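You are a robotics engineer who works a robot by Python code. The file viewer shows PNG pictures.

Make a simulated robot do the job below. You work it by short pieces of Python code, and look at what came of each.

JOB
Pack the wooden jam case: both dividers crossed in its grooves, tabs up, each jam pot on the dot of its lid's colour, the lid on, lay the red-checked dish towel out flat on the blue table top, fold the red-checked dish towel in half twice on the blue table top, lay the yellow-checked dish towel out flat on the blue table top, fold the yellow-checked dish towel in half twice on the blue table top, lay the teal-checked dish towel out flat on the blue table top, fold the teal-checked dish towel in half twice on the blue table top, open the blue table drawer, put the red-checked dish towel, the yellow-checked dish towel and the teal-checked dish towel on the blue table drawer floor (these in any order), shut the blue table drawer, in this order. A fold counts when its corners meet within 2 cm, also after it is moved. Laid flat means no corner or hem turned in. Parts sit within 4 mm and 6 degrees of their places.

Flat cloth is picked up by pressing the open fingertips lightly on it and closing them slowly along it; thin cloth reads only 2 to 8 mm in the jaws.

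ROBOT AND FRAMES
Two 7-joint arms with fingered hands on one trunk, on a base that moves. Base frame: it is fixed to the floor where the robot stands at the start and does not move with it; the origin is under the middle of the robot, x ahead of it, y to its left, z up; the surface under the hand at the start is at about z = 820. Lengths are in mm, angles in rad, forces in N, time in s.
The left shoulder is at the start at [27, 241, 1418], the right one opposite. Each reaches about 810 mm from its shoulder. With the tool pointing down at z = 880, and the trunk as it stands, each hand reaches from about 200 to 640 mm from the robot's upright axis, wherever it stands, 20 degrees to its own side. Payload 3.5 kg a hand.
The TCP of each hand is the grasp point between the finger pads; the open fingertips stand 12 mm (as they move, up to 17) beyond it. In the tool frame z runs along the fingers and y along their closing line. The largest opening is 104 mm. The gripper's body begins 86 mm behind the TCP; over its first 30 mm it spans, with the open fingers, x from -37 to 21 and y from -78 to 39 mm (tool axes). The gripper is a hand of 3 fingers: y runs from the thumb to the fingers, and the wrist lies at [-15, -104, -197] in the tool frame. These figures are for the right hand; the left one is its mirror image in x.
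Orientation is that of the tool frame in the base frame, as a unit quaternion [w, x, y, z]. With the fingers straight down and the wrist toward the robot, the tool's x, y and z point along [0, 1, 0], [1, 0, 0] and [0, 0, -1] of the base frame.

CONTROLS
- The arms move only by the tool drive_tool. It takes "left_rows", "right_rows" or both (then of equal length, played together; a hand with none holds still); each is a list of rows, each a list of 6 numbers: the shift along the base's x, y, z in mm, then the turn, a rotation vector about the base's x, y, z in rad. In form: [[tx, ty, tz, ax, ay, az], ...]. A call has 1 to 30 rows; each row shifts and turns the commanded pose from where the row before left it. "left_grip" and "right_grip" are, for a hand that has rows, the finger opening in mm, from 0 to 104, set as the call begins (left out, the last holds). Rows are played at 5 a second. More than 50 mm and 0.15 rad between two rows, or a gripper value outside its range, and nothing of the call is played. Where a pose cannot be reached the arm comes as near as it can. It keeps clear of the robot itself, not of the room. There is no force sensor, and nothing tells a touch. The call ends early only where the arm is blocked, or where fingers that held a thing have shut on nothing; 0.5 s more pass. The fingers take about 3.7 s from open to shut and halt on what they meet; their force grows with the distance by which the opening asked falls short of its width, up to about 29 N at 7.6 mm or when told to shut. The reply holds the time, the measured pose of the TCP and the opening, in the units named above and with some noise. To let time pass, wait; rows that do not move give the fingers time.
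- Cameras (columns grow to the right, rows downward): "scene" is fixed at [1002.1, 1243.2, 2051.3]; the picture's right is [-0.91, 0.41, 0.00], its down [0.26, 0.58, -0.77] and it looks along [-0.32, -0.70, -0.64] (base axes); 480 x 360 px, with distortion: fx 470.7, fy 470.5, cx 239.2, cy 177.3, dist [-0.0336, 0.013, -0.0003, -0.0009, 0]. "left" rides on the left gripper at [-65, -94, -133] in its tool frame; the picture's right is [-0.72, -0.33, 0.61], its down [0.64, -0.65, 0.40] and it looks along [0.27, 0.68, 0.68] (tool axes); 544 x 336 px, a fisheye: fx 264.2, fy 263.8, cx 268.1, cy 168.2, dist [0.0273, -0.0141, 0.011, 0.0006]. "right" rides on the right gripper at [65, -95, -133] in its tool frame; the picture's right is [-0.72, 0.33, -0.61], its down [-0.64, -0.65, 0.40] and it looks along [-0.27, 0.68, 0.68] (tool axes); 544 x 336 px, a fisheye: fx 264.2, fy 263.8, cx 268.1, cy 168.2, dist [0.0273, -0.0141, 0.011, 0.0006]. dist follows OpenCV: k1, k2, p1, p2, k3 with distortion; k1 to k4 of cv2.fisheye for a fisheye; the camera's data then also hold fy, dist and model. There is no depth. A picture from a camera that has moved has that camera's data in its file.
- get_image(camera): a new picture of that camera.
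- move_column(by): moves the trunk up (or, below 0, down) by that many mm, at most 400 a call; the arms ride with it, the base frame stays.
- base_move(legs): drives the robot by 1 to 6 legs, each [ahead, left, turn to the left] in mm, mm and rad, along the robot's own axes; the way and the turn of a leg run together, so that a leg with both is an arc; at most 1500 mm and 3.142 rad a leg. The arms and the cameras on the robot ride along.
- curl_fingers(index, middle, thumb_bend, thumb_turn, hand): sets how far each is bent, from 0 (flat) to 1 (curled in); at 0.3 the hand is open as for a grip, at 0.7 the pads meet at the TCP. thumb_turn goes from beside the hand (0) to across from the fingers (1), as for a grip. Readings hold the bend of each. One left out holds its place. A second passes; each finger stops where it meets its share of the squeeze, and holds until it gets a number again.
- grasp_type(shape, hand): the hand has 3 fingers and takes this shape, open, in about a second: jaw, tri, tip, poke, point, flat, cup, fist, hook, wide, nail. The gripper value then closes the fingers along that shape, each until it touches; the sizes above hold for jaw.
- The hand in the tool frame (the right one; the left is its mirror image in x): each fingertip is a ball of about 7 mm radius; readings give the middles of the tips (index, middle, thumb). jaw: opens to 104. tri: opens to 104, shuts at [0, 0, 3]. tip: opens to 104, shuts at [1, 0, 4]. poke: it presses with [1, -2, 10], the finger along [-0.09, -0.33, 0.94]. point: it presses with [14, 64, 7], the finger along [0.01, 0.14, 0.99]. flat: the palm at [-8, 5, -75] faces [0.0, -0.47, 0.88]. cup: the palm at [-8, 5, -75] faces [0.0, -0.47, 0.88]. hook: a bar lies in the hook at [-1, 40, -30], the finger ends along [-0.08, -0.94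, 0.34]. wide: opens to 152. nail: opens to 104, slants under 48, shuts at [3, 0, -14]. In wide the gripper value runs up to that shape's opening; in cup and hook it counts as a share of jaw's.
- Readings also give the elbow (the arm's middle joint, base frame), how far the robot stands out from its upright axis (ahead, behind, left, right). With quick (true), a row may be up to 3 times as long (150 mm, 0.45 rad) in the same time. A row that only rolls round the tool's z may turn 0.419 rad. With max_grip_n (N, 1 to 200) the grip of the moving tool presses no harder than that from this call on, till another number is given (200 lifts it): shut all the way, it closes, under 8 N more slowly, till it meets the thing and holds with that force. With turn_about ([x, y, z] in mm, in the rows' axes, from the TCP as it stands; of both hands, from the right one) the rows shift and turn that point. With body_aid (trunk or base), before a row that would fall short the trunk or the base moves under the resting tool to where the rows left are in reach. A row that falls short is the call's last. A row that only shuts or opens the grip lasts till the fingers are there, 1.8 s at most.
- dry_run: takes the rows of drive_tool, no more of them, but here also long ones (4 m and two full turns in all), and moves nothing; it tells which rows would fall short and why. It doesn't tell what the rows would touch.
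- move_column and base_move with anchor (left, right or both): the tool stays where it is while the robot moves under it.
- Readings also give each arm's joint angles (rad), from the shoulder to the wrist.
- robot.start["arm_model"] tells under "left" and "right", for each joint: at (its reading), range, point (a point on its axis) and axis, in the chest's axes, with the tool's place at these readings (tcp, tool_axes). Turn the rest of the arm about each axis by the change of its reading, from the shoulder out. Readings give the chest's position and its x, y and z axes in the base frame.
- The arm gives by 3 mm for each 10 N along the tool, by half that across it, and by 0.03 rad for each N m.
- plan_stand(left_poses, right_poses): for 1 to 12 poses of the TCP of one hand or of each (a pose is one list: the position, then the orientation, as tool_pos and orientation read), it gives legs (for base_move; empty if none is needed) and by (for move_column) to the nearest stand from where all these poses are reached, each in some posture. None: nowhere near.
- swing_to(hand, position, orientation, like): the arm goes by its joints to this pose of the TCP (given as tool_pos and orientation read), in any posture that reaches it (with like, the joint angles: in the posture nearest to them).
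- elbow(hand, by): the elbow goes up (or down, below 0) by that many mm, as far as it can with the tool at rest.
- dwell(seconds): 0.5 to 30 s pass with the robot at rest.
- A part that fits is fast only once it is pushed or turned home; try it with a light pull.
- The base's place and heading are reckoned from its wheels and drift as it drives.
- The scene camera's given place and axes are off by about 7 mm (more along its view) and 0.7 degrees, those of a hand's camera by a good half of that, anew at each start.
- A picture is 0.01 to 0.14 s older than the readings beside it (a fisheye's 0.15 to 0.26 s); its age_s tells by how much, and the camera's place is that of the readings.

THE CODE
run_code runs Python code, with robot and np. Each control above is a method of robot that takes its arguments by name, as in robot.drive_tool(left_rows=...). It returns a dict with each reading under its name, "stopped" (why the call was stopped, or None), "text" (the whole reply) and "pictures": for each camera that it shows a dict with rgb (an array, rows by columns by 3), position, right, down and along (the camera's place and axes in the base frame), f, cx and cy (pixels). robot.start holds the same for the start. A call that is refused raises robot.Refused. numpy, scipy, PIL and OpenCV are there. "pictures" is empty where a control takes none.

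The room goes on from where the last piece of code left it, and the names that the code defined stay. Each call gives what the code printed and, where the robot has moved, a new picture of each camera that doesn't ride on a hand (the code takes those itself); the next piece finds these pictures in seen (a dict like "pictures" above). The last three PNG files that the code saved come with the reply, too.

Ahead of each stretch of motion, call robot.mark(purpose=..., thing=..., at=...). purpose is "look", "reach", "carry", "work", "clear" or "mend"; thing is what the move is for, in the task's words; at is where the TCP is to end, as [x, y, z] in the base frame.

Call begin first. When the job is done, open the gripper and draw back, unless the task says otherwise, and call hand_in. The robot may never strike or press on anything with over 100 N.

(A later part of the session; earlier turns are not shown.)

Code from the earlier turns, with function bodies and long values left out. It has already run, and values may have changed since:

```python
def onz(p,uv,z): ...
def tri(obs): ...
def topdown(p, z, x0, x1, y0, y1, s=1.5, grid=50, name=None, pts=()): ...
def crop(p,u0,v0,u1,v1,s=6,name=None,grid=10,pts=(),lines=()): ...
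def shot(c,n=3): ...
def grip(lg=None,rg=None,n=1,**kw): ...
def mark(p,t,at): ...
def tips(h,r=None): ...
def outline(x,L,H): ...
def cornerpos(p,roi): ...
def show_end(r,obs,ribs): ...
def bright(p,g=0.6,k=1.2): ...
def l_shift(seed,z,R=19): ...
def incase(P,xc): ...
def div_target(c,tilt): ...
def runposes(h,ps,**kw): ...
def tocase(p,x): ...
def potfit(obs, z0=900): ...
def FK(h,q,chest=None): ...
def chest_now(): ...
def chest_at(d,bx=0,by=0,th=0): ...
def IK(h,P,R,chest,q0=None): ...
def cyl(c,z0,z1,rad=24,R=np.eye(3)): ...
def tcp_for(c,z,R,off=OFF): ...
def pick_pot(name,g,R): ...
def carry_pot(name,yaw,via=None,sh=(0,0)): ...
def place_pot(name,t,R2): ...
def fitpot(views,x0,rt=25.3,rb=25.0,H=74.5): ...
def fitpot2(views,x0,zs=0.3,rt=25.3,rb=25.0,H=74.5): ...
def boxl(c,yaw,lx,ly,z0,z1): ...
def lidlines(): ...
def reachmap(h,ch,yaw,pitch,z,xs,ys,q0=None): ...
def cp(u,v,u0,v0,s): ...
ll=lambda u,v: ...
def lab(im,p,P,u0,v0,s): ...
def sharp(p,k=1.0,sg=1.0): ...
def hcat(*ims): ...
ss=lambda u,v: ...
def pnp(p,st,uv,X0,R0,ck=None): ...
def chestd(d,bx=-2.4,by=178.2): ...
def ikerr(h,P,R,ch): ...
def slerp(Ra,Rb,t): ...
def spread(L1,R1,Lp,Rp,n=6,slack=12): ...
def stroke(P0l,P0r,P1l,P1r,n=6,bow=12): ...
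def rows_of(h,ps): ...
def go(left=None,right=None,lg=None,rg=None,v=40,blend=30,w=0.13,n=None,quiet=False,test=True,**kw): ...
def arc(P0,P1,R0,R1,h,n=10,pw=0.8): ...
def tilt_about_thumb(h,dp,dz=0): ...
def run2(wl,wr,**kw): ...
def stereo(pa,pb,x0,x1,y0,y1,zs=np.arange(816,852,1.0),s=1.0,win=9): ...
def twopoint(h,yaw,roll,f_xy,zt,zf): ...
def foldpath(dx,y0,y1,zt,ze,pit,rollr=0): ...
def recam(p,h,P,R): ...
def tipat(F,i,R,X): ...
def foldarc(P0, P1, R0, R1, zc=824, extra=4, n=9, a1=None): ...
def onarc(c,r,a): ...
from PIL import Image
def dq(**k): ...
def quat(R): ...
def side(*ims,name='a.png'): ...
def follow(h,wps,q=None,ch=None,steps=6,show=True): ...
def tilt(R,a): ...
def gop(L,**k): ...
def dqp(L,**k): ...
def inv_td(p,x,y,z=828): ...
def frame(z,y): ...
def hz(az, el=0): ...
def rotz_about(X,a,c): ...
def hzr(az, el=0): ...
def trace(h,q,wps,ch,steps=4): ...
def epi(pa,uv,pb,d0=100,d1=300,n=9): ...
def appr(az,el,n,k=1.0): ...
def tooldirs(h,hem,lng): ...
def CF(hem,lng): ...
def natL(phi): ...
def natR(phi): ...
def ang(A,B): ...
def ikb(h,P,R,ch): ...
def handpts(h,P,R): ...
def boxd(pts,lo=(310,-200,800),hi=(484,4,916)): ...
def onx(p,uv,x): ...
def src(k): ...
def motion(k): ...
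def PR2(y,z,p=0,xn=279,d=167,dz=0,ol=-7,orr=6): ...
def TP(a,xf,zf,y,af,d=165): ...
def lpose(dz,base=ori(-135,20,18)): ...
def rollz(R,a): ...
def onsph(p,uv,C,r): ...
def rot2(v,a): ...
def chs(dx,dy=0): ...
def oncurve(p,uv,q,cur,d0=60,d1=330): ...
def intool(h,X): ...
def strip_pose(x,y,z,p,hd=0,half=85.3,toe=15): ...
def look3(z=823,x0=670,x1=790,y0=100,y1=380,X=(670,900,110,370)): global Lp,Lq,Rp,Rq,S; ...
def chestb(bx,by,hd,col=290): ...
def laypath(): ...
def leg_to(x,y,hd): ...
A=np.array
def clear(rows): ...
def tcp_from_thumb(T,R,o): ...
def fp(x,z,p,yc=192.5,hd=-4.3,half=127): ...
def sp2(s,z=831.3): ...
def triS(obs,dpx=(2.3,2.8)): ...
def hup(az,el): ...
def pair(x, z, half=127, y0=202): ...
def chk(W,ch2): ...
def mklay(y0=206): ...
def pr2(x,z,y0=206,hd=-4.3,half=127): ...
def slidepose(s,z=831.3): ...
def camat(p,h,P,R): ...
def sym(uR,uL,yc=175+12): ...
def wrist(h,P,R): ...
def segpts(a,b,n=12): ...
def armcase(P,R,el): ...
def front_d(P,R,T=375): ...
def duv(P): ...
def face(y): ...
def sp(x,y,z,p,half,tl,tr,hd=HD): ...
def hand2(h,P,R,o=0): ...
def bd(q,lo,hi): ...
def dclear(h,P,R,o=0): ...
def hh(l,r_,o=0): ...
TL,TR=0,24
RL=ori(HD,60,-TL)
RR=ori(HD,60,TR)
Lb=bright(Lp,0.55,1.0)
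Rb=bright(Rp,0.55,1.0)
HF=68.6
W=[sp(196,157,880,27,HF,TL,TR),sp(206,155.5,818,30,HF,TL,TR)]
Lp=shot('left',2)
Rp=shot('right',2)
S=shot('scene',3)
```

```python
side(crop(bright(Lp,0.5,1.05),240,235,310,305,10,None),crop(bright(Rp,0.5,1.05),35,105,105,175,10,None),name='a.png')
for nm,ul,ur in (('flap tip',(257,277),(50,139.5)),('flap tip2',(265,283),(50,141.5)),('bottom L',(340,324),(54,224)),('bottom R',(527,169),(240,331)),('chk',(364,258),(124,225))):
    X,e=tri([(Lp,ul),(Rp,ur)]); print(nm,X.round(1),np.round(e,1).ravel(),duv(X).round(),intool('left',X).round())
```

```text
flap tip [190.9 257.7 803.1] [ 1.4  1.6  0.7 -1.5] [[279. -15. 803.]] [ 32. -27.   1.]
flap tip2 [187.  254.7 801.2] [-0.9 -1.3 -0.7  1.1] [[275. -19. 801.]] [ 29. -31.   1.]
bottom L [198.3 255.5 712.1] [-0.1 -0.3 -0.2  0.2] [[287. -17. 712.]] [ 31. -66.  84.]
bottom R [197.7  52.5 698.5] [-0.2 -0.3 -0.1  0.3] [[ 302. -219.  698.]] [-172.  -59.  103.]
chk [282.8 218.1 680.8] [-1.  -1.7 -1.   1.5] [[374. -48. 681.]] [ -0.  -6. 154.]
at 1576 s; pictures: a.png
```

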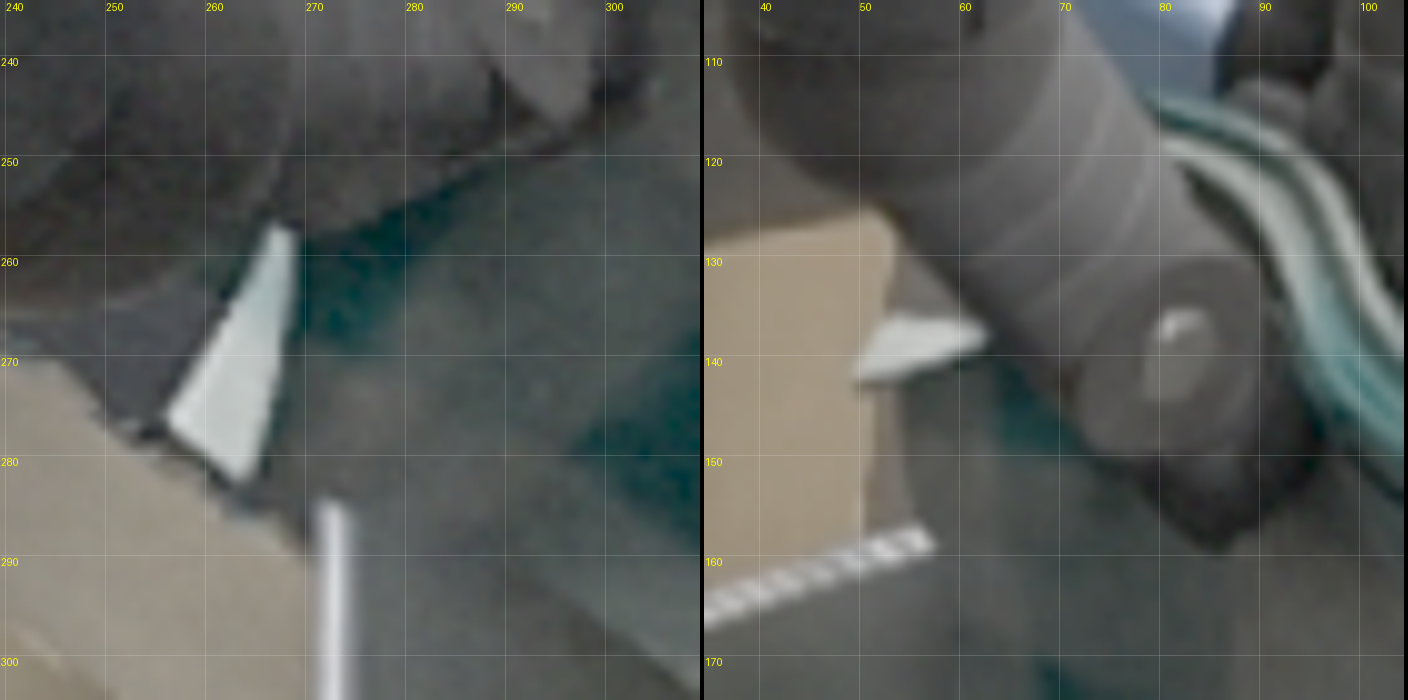

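```python
def yc(x,y0=155.5): return y0+(206-x)*0.0787
W=[sp(198,yc(198),802,30,HF,TL,TR),sp(165,yc(165),783,30,HF,TL,TR),sp(138,yc(138),752,28,HF,TL,TR),sp(120,yc(120),724,26,HF,TL,TR)]
for l,r_ in W: print(dclear('left',*l),dclear('right',*r_))
gop(W,v=9,blend=10,w=0.1)
Lp=shot('left',3);Rp=shot('right',3);S=shot('scene',3)
crop(bright(Lp,0.6,1.05),220,0,544,336,3,'a.png'); crop(bright(Rp,0.6,1.05),0,0,324,336,3,'b.png')
crop(S,270,140,390,260,8,'c.png')
```

```text
{'L': 43, 'R': 342, 'F': 128, 'T': 23, 'fl': 111} {'L': 174, 'R': 181, 'F': 121, 'T': 20, 'fl': 111}
{'L': 33, 'R': 337, 'F': 94, 'T': 56, 'fl': 92} {'L': 172, 'R': 171, 'F': 84, 'T': 53, 'fl': 92}
{'L': 27, 'R': 332, 'F': 61, 'T': 83, 'fl': 61} {'L': 171, 'R': 159, 'F': 50, 'T': 78, 'fl': 61}
{'L': 23, 'R': 329, 'F': 36, 'T': 100, 'fl': 33} {'L': 164, 'R': 150, 'F': 24, 'T': 97, 'fl': 34}
t 1579.9 rows 16 stopped None
left [125.2 230.9 723.4] [-4.3 26.3  0. ] w 0.0 err [-0.2  0.2 -0.6] [-0.  -0.3  0.2] q [0.87, 0.54, -1.35, 1.74, -0.34, -1.09, 1.49] elb [-176.0, 504.0, 914.0]
right [115.1  93.9 723.4] [-4.6 26.2 23.9] w 0.6 err [ 0.5  0.  -0.6] [-0.1 -0.2 -0.1] q [0.98, 0.51, -1.57, 1.68, -0.45, -0.93, 2.04] elb [-162.0, -230.0, 929.0]
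at 1580 s; pictures: scene, a.png, b.png, c.png
```

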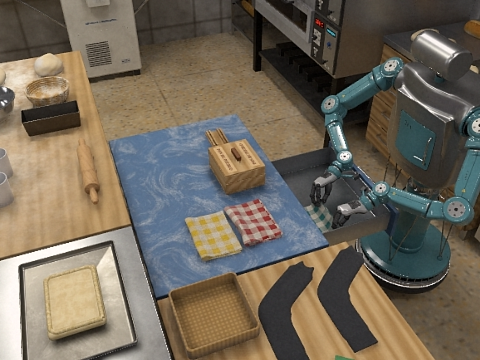

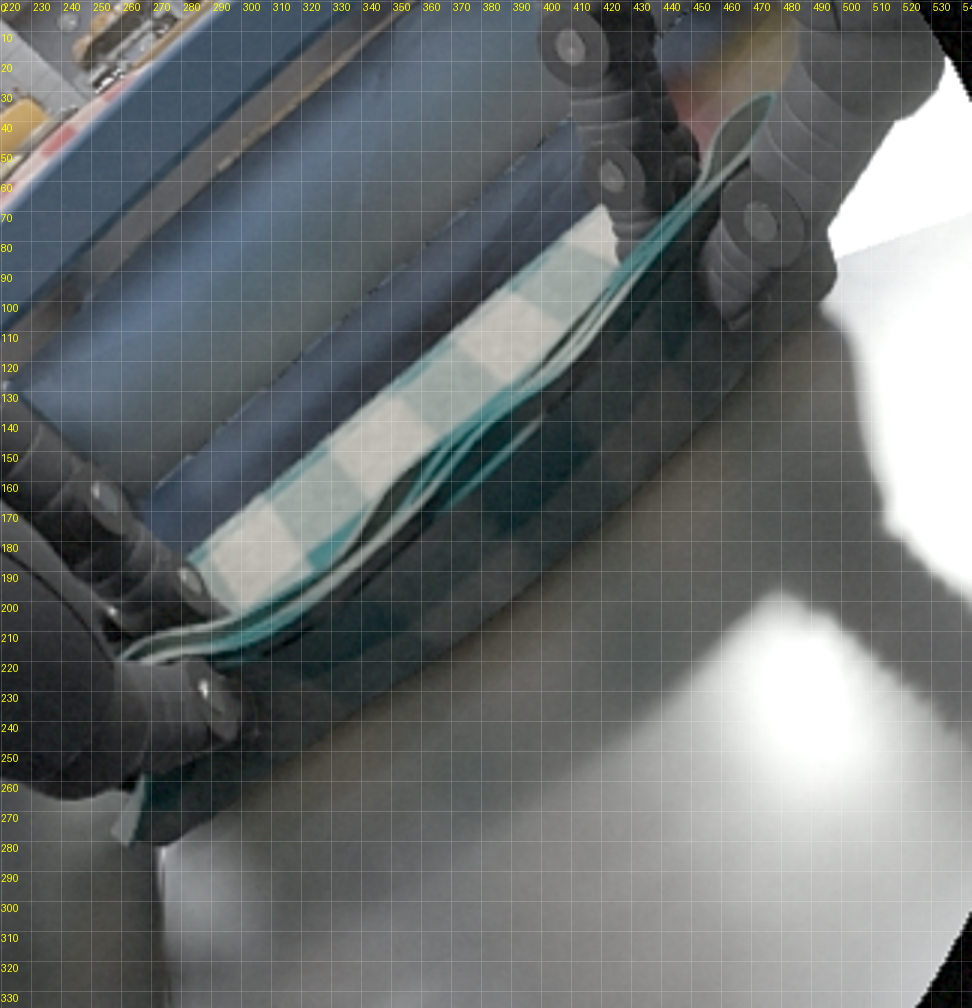

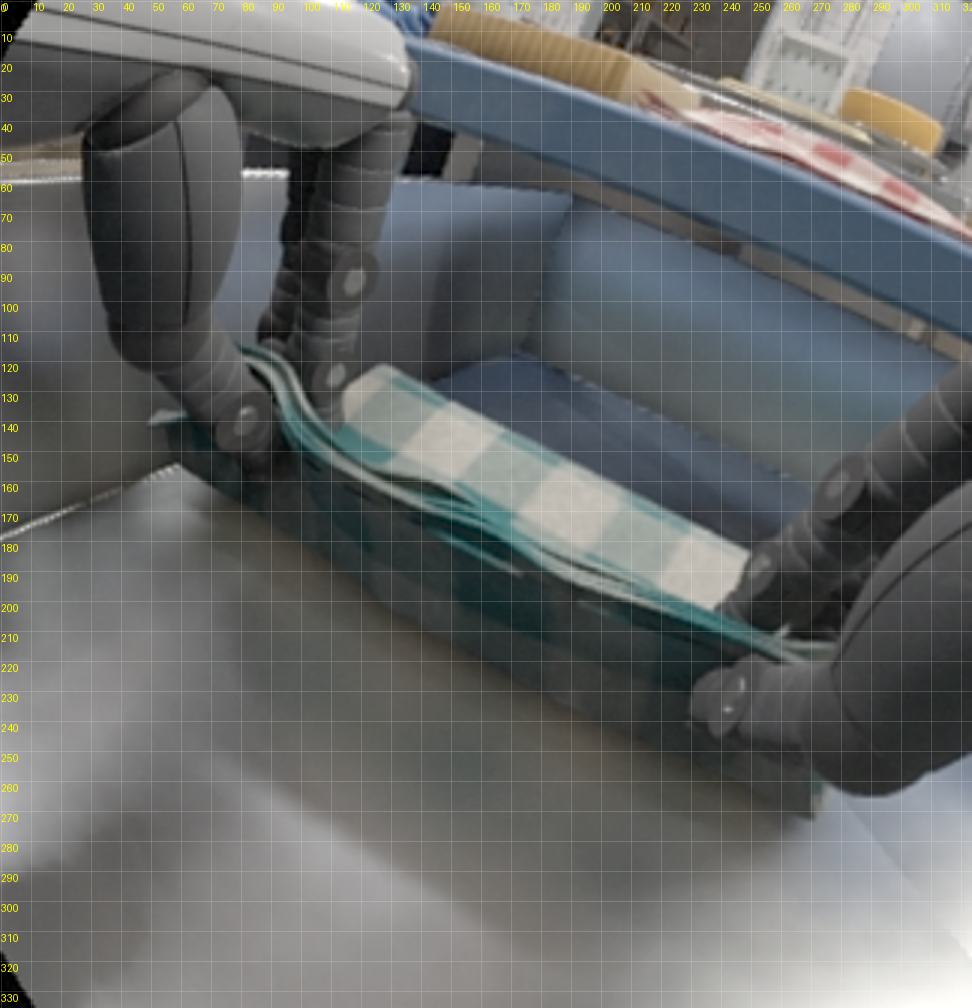

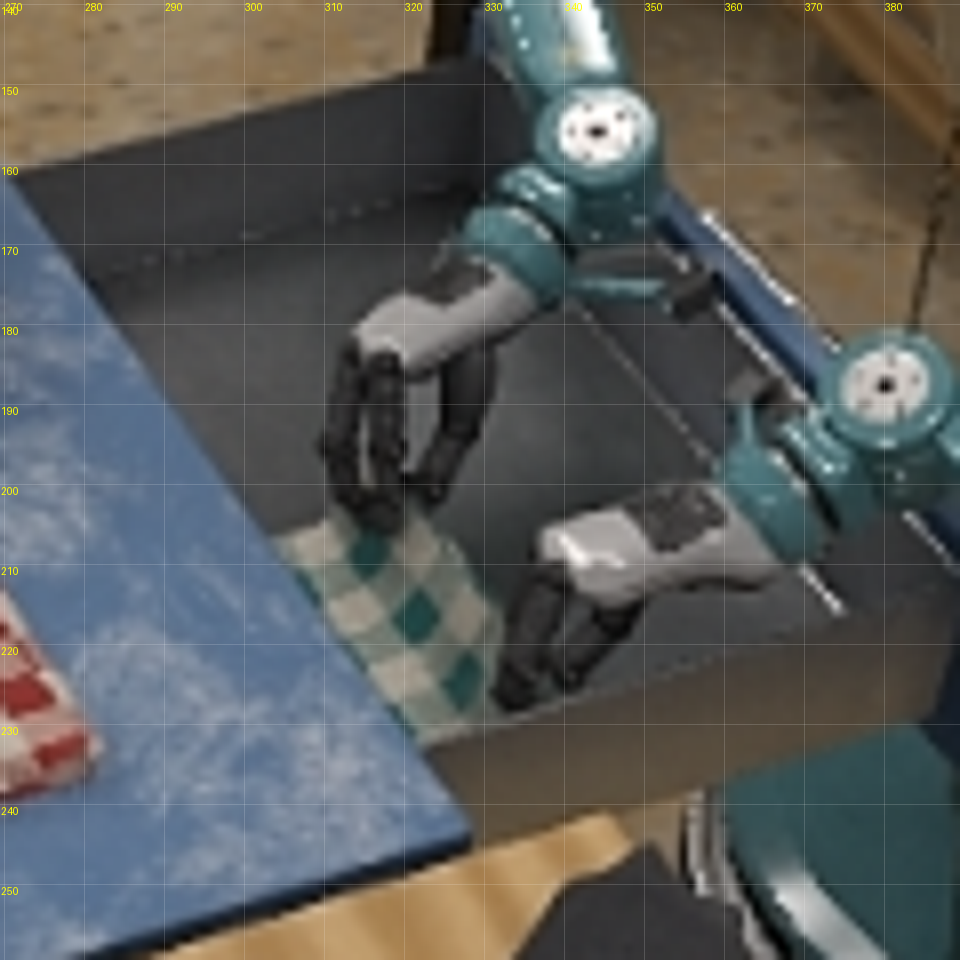

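```python
W=[sp(130,yc(130),710,27,HF,TL,TR),sp(142,yc(142),702,28,HF,TL,TR),sp(155,yc(155),699,29,HF,TL,TR)]
for l,r_ in W: print(dclear('left',*l),dclear('right',*r_))
gop(W,v=6,blend=5,w=0.1)
Lp=shot('left',3);Rp=shot('right',3);S=shot('scene',3)
crop(bright(Lp,0.6,1.05),220,0,544,336,3,'a.png'); crop(bright(Rp,0.6,1.05),0,0,324,336,3,'b.png')
crop(S,270,140,390,260,8,'c.png')
```

```text
{'L': 14, 'R': 328, 'F': 25, 'T': 94, 'fl': 19} {'L': 160, 'R': 145, 'F': 19, 'T': 92, 'fl': 19}
{'L': 11, 'R': 328, 'F': 24, 'T': 86, 'fl': 11} {'L': 159, 'R': 142, 'F': 24, 'T': 85, 'fl': 11}
{'L': 9, 'R': 327, 'F': 30, 'T': 76, 'fl': 8} {'L': 158, 'R': 141, 'F': 33, 'T': 76, 'fl': 8}
t 1582.1 rows 9 stopped None
left [159.3 227.4 700.5] [-4.3 28.7 -0.2] w 0.0 err [-1.1 -0.5  1.5] [-0.2  0.3  0.1] q [0.88, 0.45, -1.36, 1.52, -0.43, -0.96, 1.58] elb [-168.0, 481.0, 909.0]
right [149.5  91.3 702.3] [-4.5 29.  24.2] w 0.6 err [-0.1  0.2  3.3] [0.2 0.  0. ] q [0.98, 0.44, -1.56, 1.46, -0.57, -0.8, 2.15] elb [-157.0, -209.0, 923.0]
at 1582 s; pictures: scene, a.png, b.png, c.png
```

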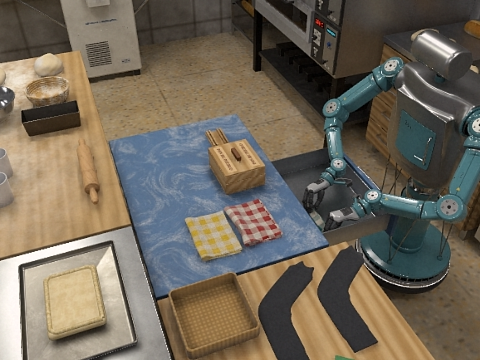

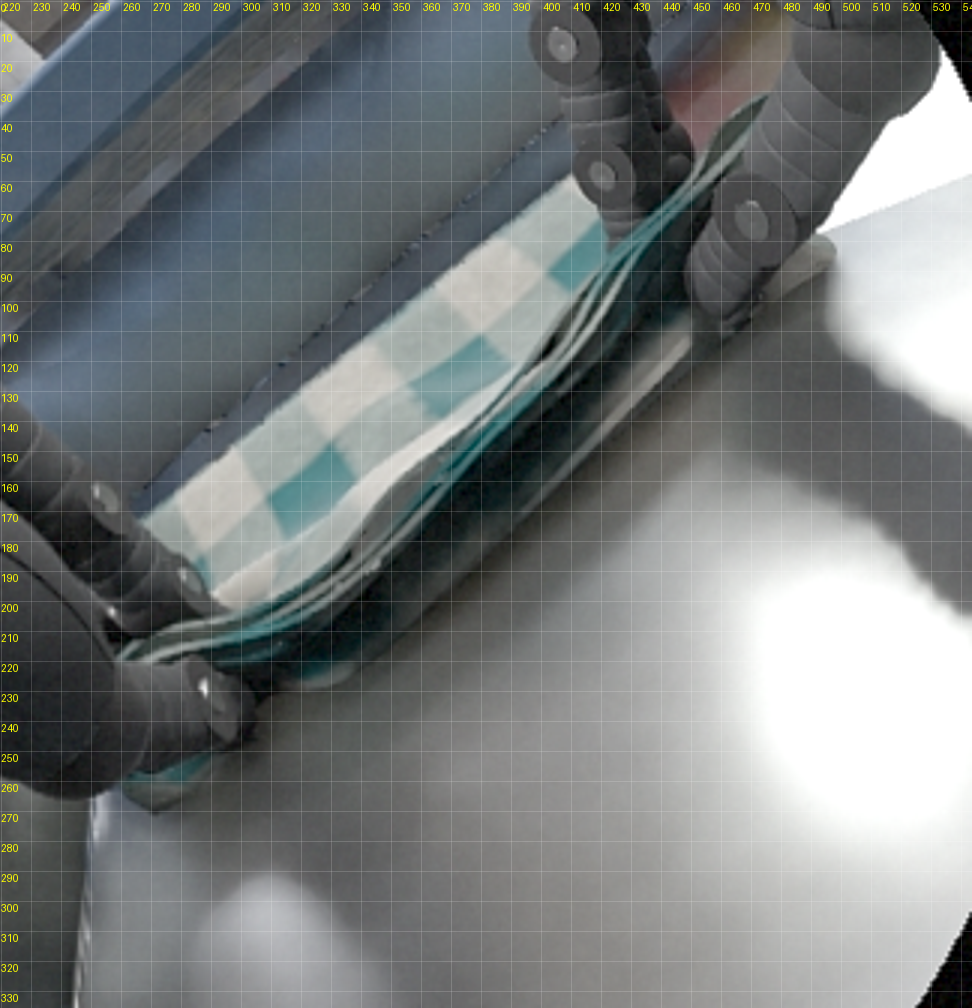

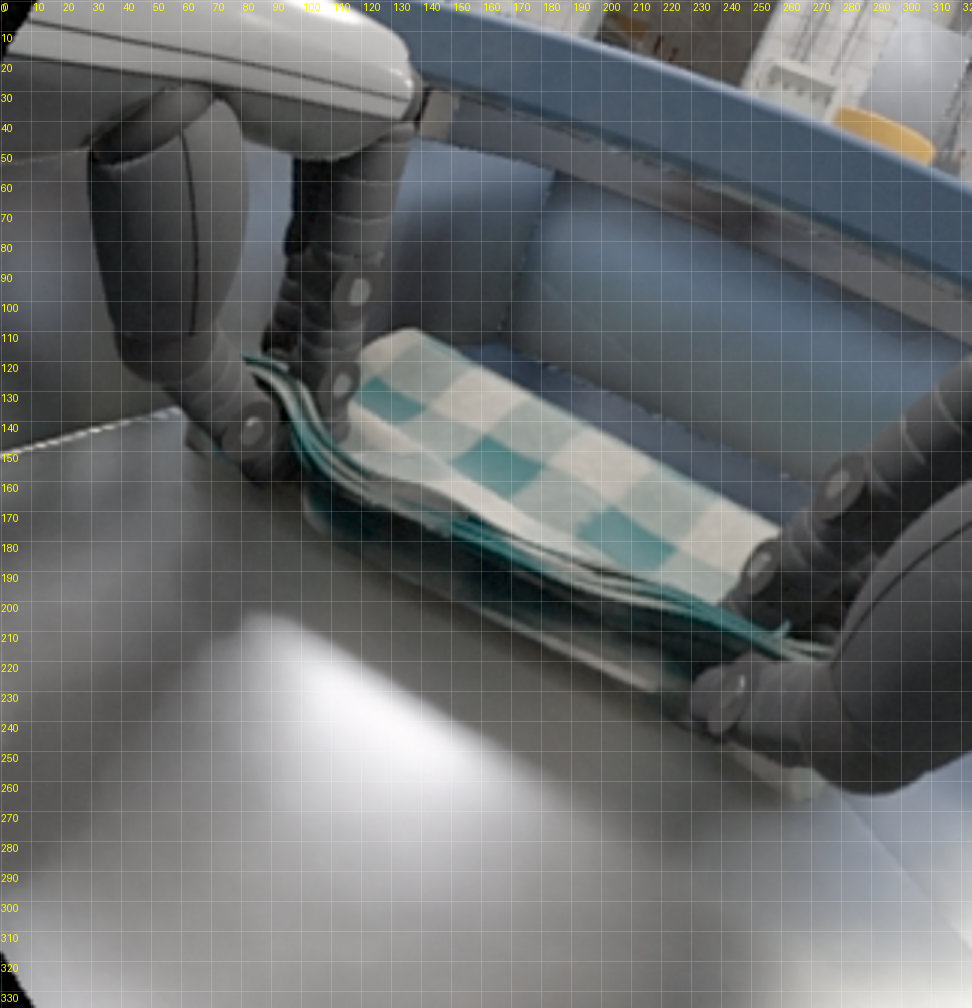

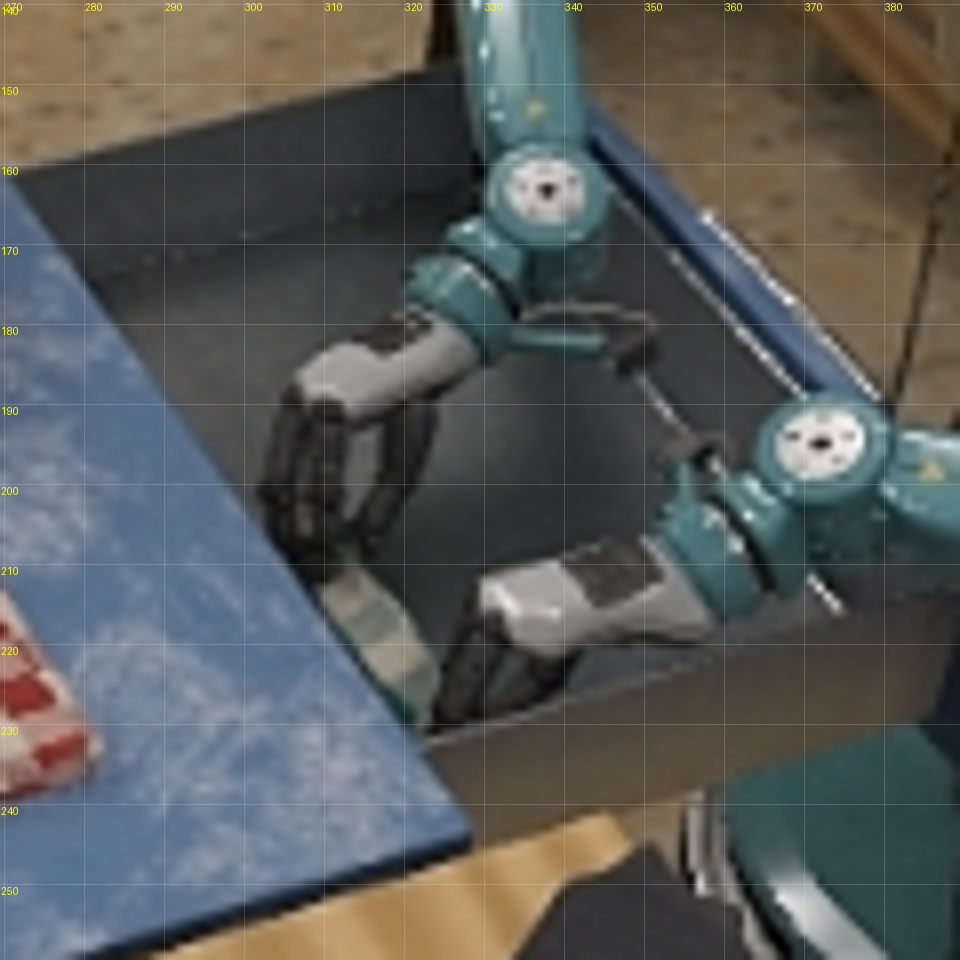

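```python
print([onz(Lp,u,700).round() for u in ((410,58),(340,118),(275,170))],[onz(Rp,u,700).round() for u in ((135,109),(200,144),(255,173))])
mark('mend','teal-checked dish towel',[128,93,704])
W=[sp(152,yc(152),706,29,HF,TL,TR),sp(132,yc(132),705,28,HF,TL,TR)]
for l,r_ in W: print(dclear('left',*l),dclear('right',*r_))
gop(W,v=6,blend=4,w=0.1)
Lp=shot('left',3);Rp=shot('right',3)
print([onz(Lp,u,700).round() for u in ((410,58),(340,118),(275,170))])
crop(bright(Lp,0.5,1.05),220,0,544,300,4,'a.png'); crop(bright(Rp,0.5,1.05),0,50,324,300,4,'b.png')
```

```text
[array([213.,  71., 700.]), array([224., 150., 700.]), array([241., 223., 700.])] [array([258., 256., 700.]), array([240., 163., 700.]), array([227., 101., 700.])]
{'L': 11, 'R': 328, 'F': 31, 'T': 76, 'fl': 15} {'L': 159, 'R': 143, 'F': 32, 'T': 75, 'fl': 15}
{'L': 12, 'R': 328, 'F': 19, 'T': 94, 'fl': 14} {'L': 159, 'R': 143, 'F': 16, 'T': 93, 'fl': 14}
t 1584.0 rows 7 stopped None
left [137.2 229.6 705.1] [-4.4 28.2  0.1] w 0.0 err [-0.2 -0.1  0.1] [ 0.1 -0.2  0.2] q [0.85, 0.5, -1.35, 1.62, -0.43, -1.02, 1.55] elb [-178.0, 493.0, 907.0]
right [127.1  93.2 705.2] [-4.5 27.8 23.9] w 0.4 err [0.5 0.3 0.2] [-0.1  0.2 -0.1] q [0.95, 0.47, -1.56, 1.56, -0.54, -0.87, 2.09] elb [-165.0, -219.0, 920.0]
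[array([200.,  68., 700.]), array([213., 151., 700.]), array([231., 228., 700.])]
at 1584 s; pictures: scene, a.png, b.png
```

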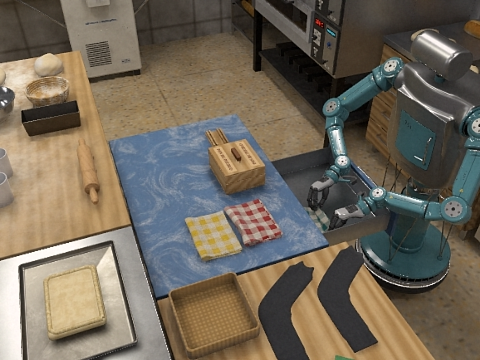

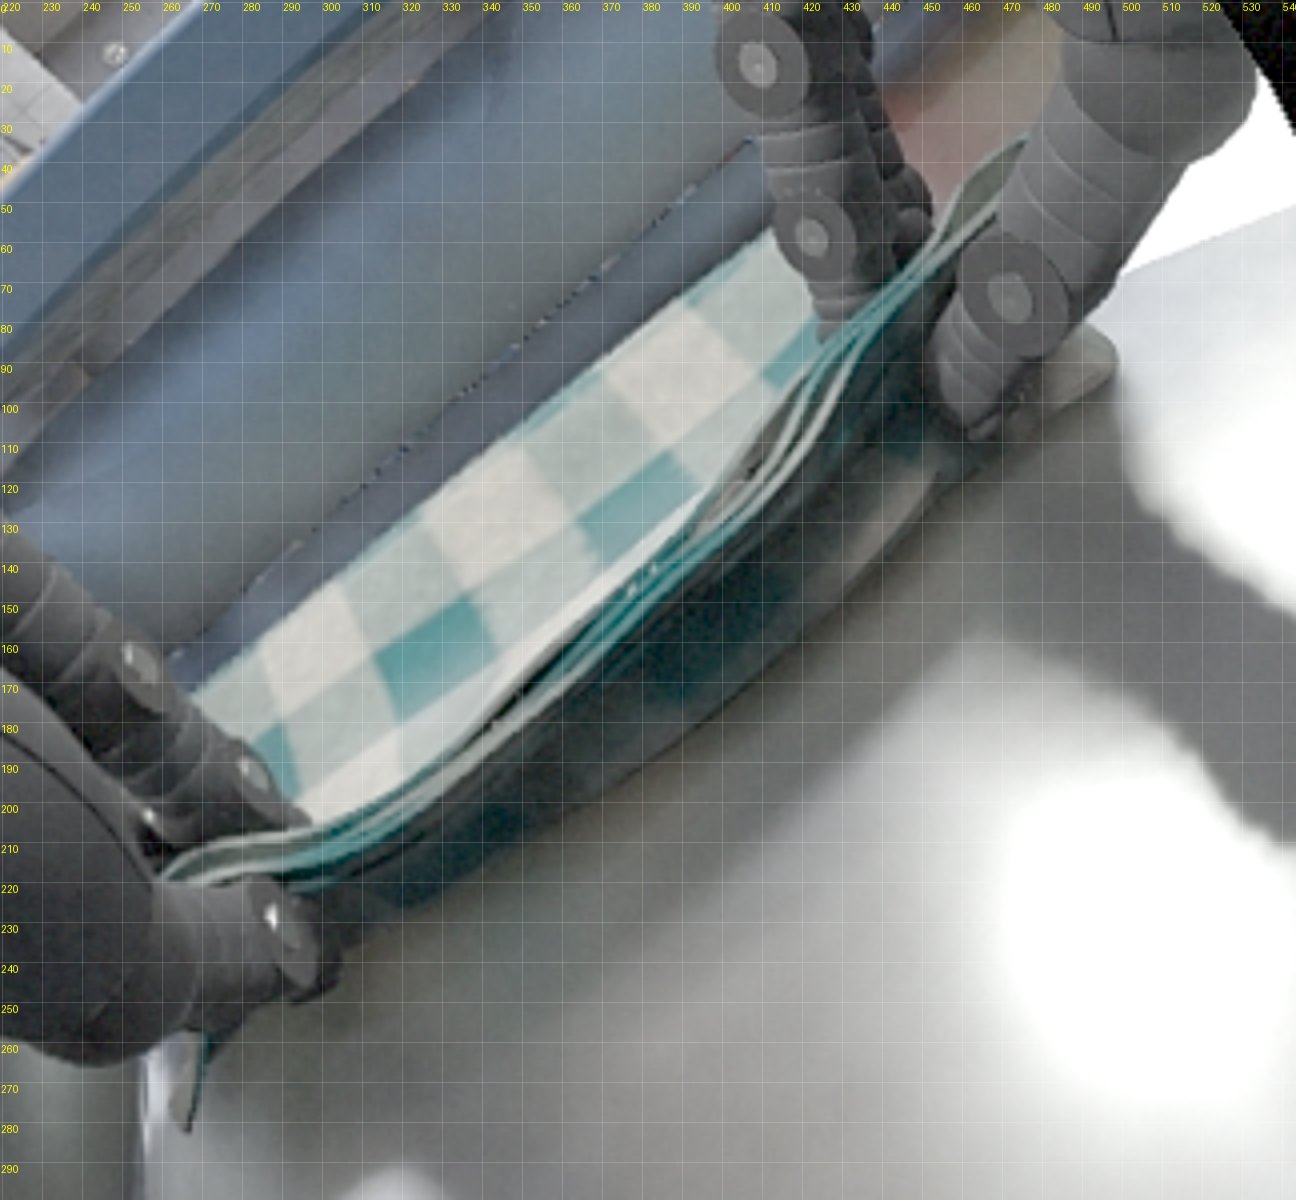

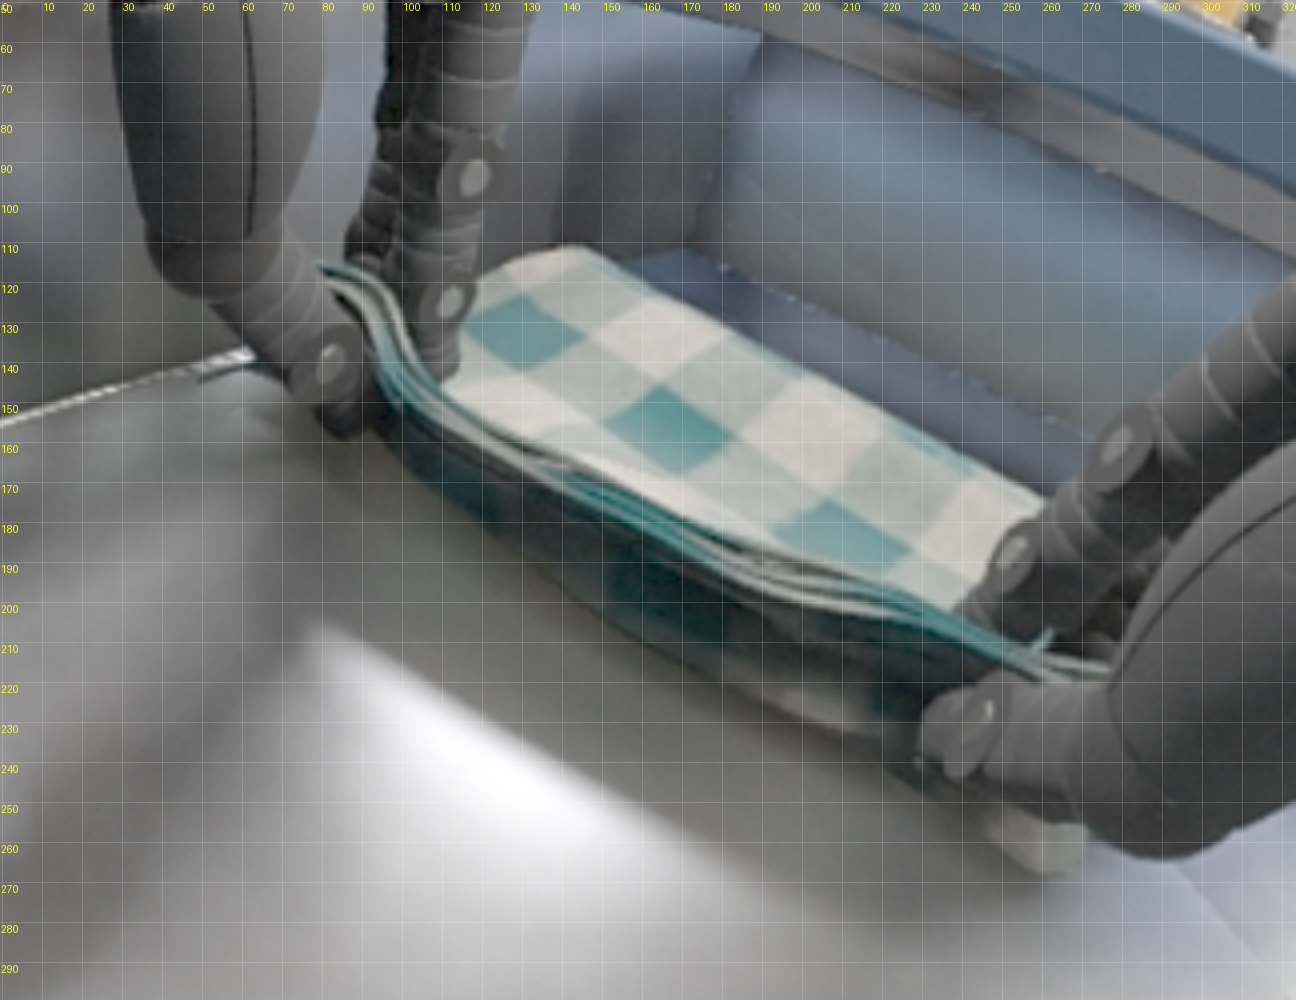

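```python
W=[sp(140,yc(140),730,27,HF,TL,TR),sp(150,yc(150),762,26,HF,TL,TR)]
gop(W,v=9,blend=6,w=0.1,quiet=True)
Lq=shot('left',2);Rq=shot('right',2)
W=[sp(125,yc(125),738,25,HF,TL,TR),sp(104,yc(104),716,23,HF,TL,TR),sp(92,yc(92),706,22,HF,TL,TR)]
for l,r_ in W: print(dclear('left',*l),dclear('right',*r_))
print(dq(left=[a for a,b in W],right=[b for a,b in W],v=8))
side(crop(bright(Lq,0.5,1.05),220,0,544,330,2,None),crop(bright(Rq,0.5,1.05),0,0,324,330,2,None),name='c.png')
```

```text
{'L': 27, 'R': 331, 'F': 54, 'T': 93, 'fl': 47} {'L': 169, 'R': 157, 'F': 42, 'T': 89, 'fl': 48}
{'L': 21, 'R': 329, 'F': 34, 'T': 114, 'fl': 26} {'L': 164, 'R': 150, 'F': 19, 'T': 113, 'fl': 26}
{'L': 16, 'R': 328, 'F': 24, 'T': 127, 'fl': 16} {'L': 162, 'R': 148, 'F': 7, 'T': 126, 'fl': 16}
every row is in reach
at 1586 s; pictures: scene, c.png
```

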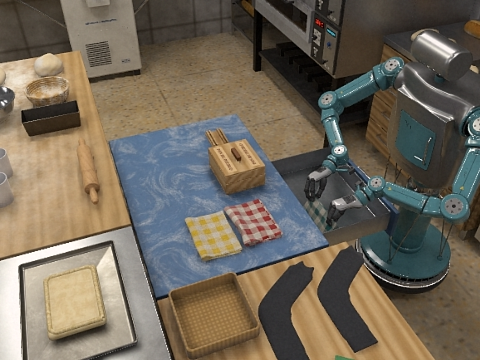

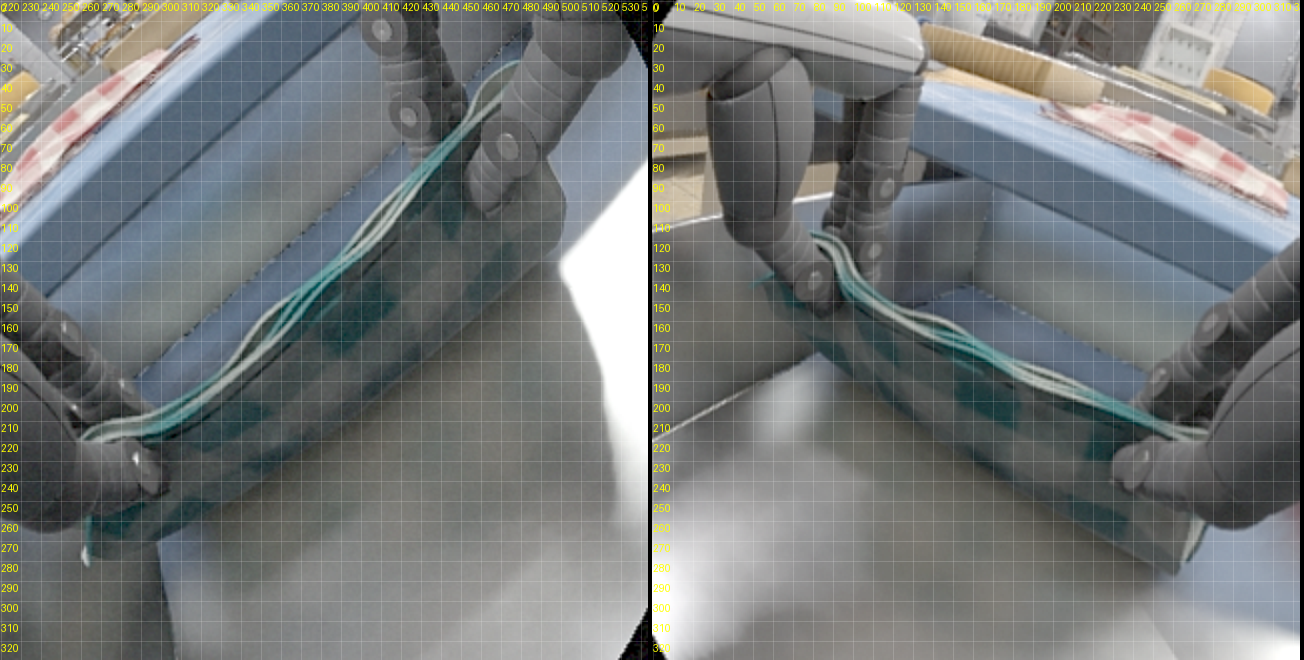

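```python
W=[sp(126,yc(126),740,24,HF,TL,TR),sp(108,yc(108),718,22,HF,TL,TR),sp(100,yc(100),704,21,HF,TL,TR)]
for l,r_ in W: print(dclear('left',*l),dclear('right',*r_))
mark('carry','teal-checked dish towel',W[-1][1][0])
gop(W,v=8,blend=6,w=0.1)
Lp=shot('left',3);Rp=shot('right',3)
crop(bright(Lp,0.5,1.05),220,0,544,300,4,'a.png'); crop(bright(Rp,0.5,1.05),0,50,324,300,4,'b.png')
```

```text
{'L': 27, 'R': 332, 'F': 61, 'T': 91, 'fl': 50} {'L': 170, 'R': 159, 'F': 47, 'T': 87, 'fl': 50}
{'L': 23, 'R': 329, 'F': 41, 'T': 109, 'fl': 28} {'L': 165, 'R': 152, 'F': 26, 'T': 108, 'fl': 28}
{'L': 16, 'R': 328, 'F': 28, 'T': 119, 'fl': 14} {'L': 162, 'R': 148, 'F': 14, 'T': 119, 'fl': 14}
t 1589.4 rows 12 stopped None
left [104.6 232.  704.1] [-4.4 20.9 -0. ] w 0.0 err [-0.8 -0.2  0.1] [0.  0.1 0. ] q [0.86, 0.54, -1.37, 1.75, -0.26, -1.11, 1.46] elb [-179.0, 506.0, 913.0]
right [ 94.3  95.3 703.8] [-4.5 21.  24.2] w 0.4 err [-0.3 -0.2 -0.2] [0.1 0.  0.1] q [0.96, 0.52, -1.58, 1.69, -0.37, -0.92, 2.02] elb [-166.0, -231.0, 926.0]
at 1589 s; pictures: scene, a.png, b.png
```

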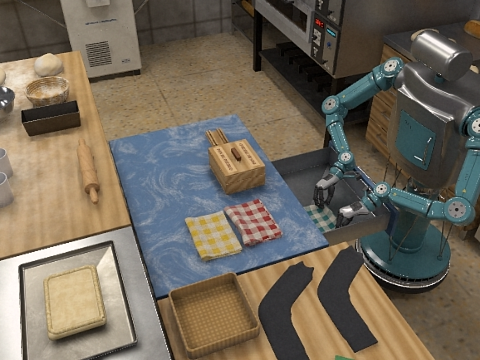

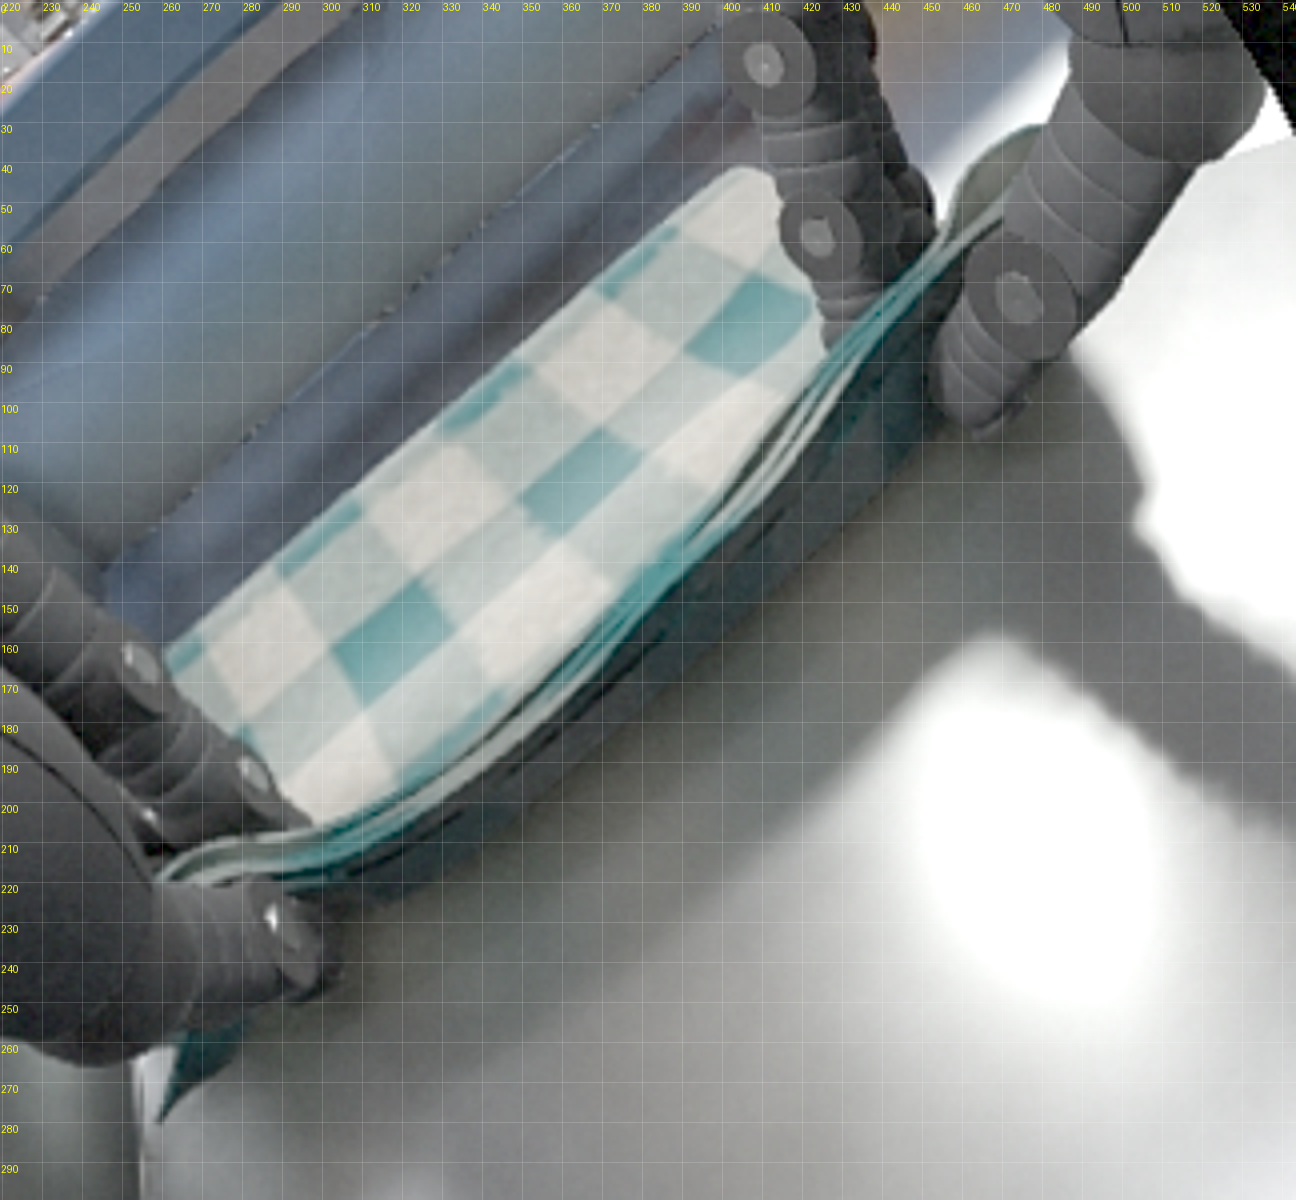

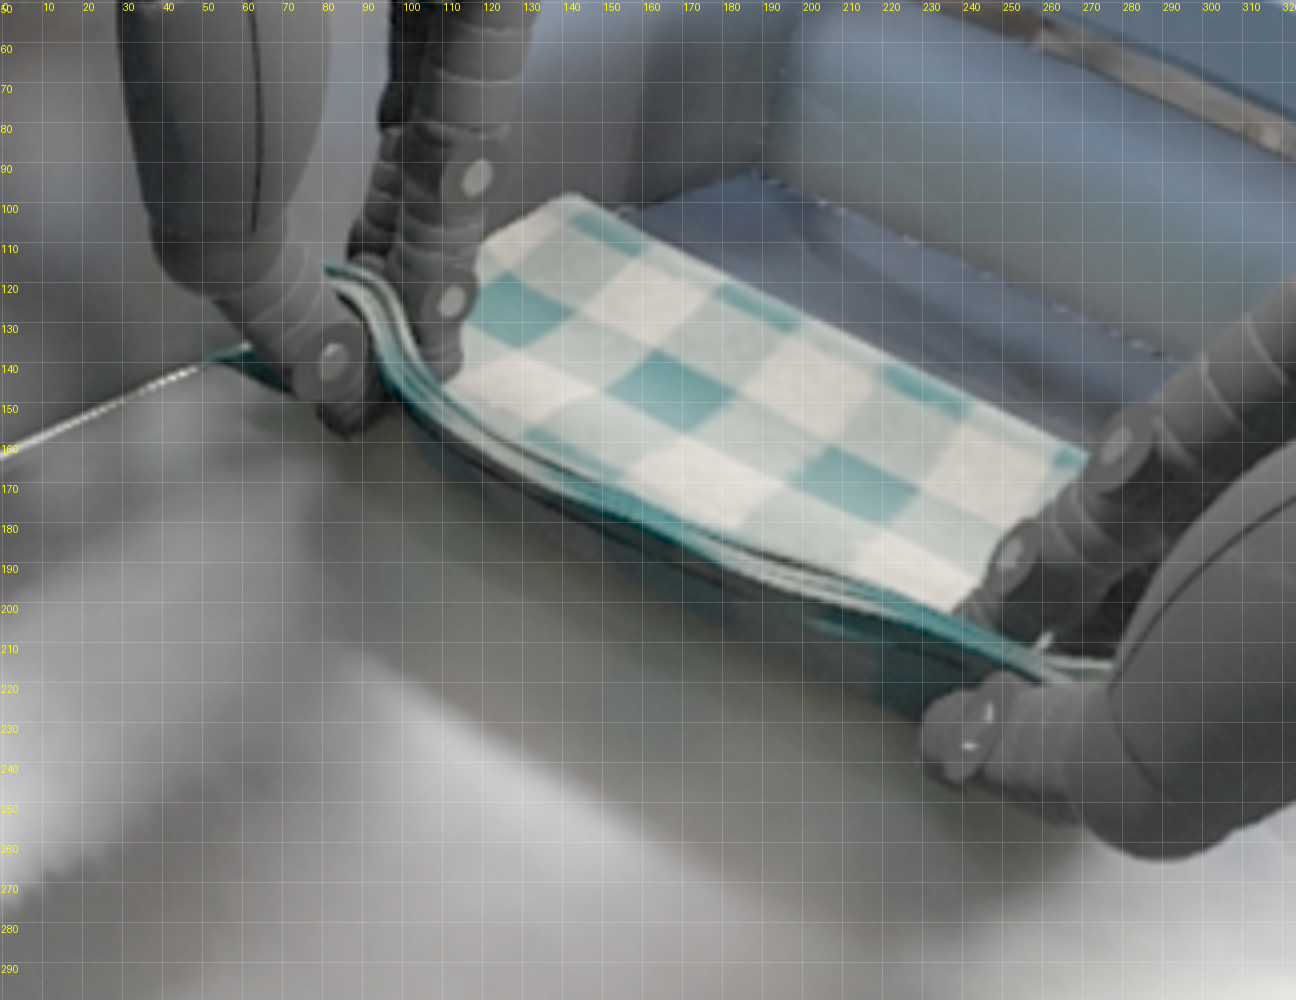

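```python
mark('clear','teal-checked dish towel',[65,97,750])
gop([sp(99,yc(99),706,21,HF,TL,TR)],lg=22,rg=22,n=4,quiet=True)
W=[sp(86,yc(86),723,21,HF,TL,TR),sp(70,yc(70),748,21,HF,TL,TR)]
for l,r_ in W: print(dclear('left',*l,22),dclear('right',*r_,22))
gop(W,v=10,blend=5)
Lp=shot('left',5);Rp=shot('right',5)
crop(bright(Lp,0.55,1.05),220,20,544,336,4,'a.png'); crop(bright(Rp,0.55,1.05),0,50,324,336,4,'b.png')
side(topdown(bright(Lp,0.6,1.05),684,40,280,20,310,2.6),topdown(bright(Rp,0.6,1.05),684,40,280,20,310,2.6),name='c.png')
```

```text
{'L': 25, 'R': 330, 'F': 32, 'T': 122, 'fl': 29} {'L': 167, 'R': 155, 'F': 24, 'T': 120, 'fl': 29}
{'L': 27, 'R': 334, 'F': 40, 'T': 137, 'fl': 54} {'L': 171, 'R': 166, 'F': 45, 'T': 134, 'fl': 54}
t 1592.9 rows 7 stopped None
left [ 75.2 234.4 747.3] [-4.4 20.9  0.2] w 23.3 err [-0.2 -0.2 -0.7] [0.1 0.1 0.2] q [0.87, 0.61, -1.36, 1.98, -0.21, -1.27, 1.41] elb [-182.0, 525.0, 923.0]
right [ 64.5  97.7 748.2] [-4.4 21.  24.2] w 22.7 err [-0.1 -0.1  0.2] [ 0.1 -0.   0.2] q [0.99, 0.58, -1.58, 1.93, -0.3, -1.08, 1.94] elb [-167.0, -249.0, 937.0]
at 1593 s; pictures: scene, a.png, b.png, c.png
```

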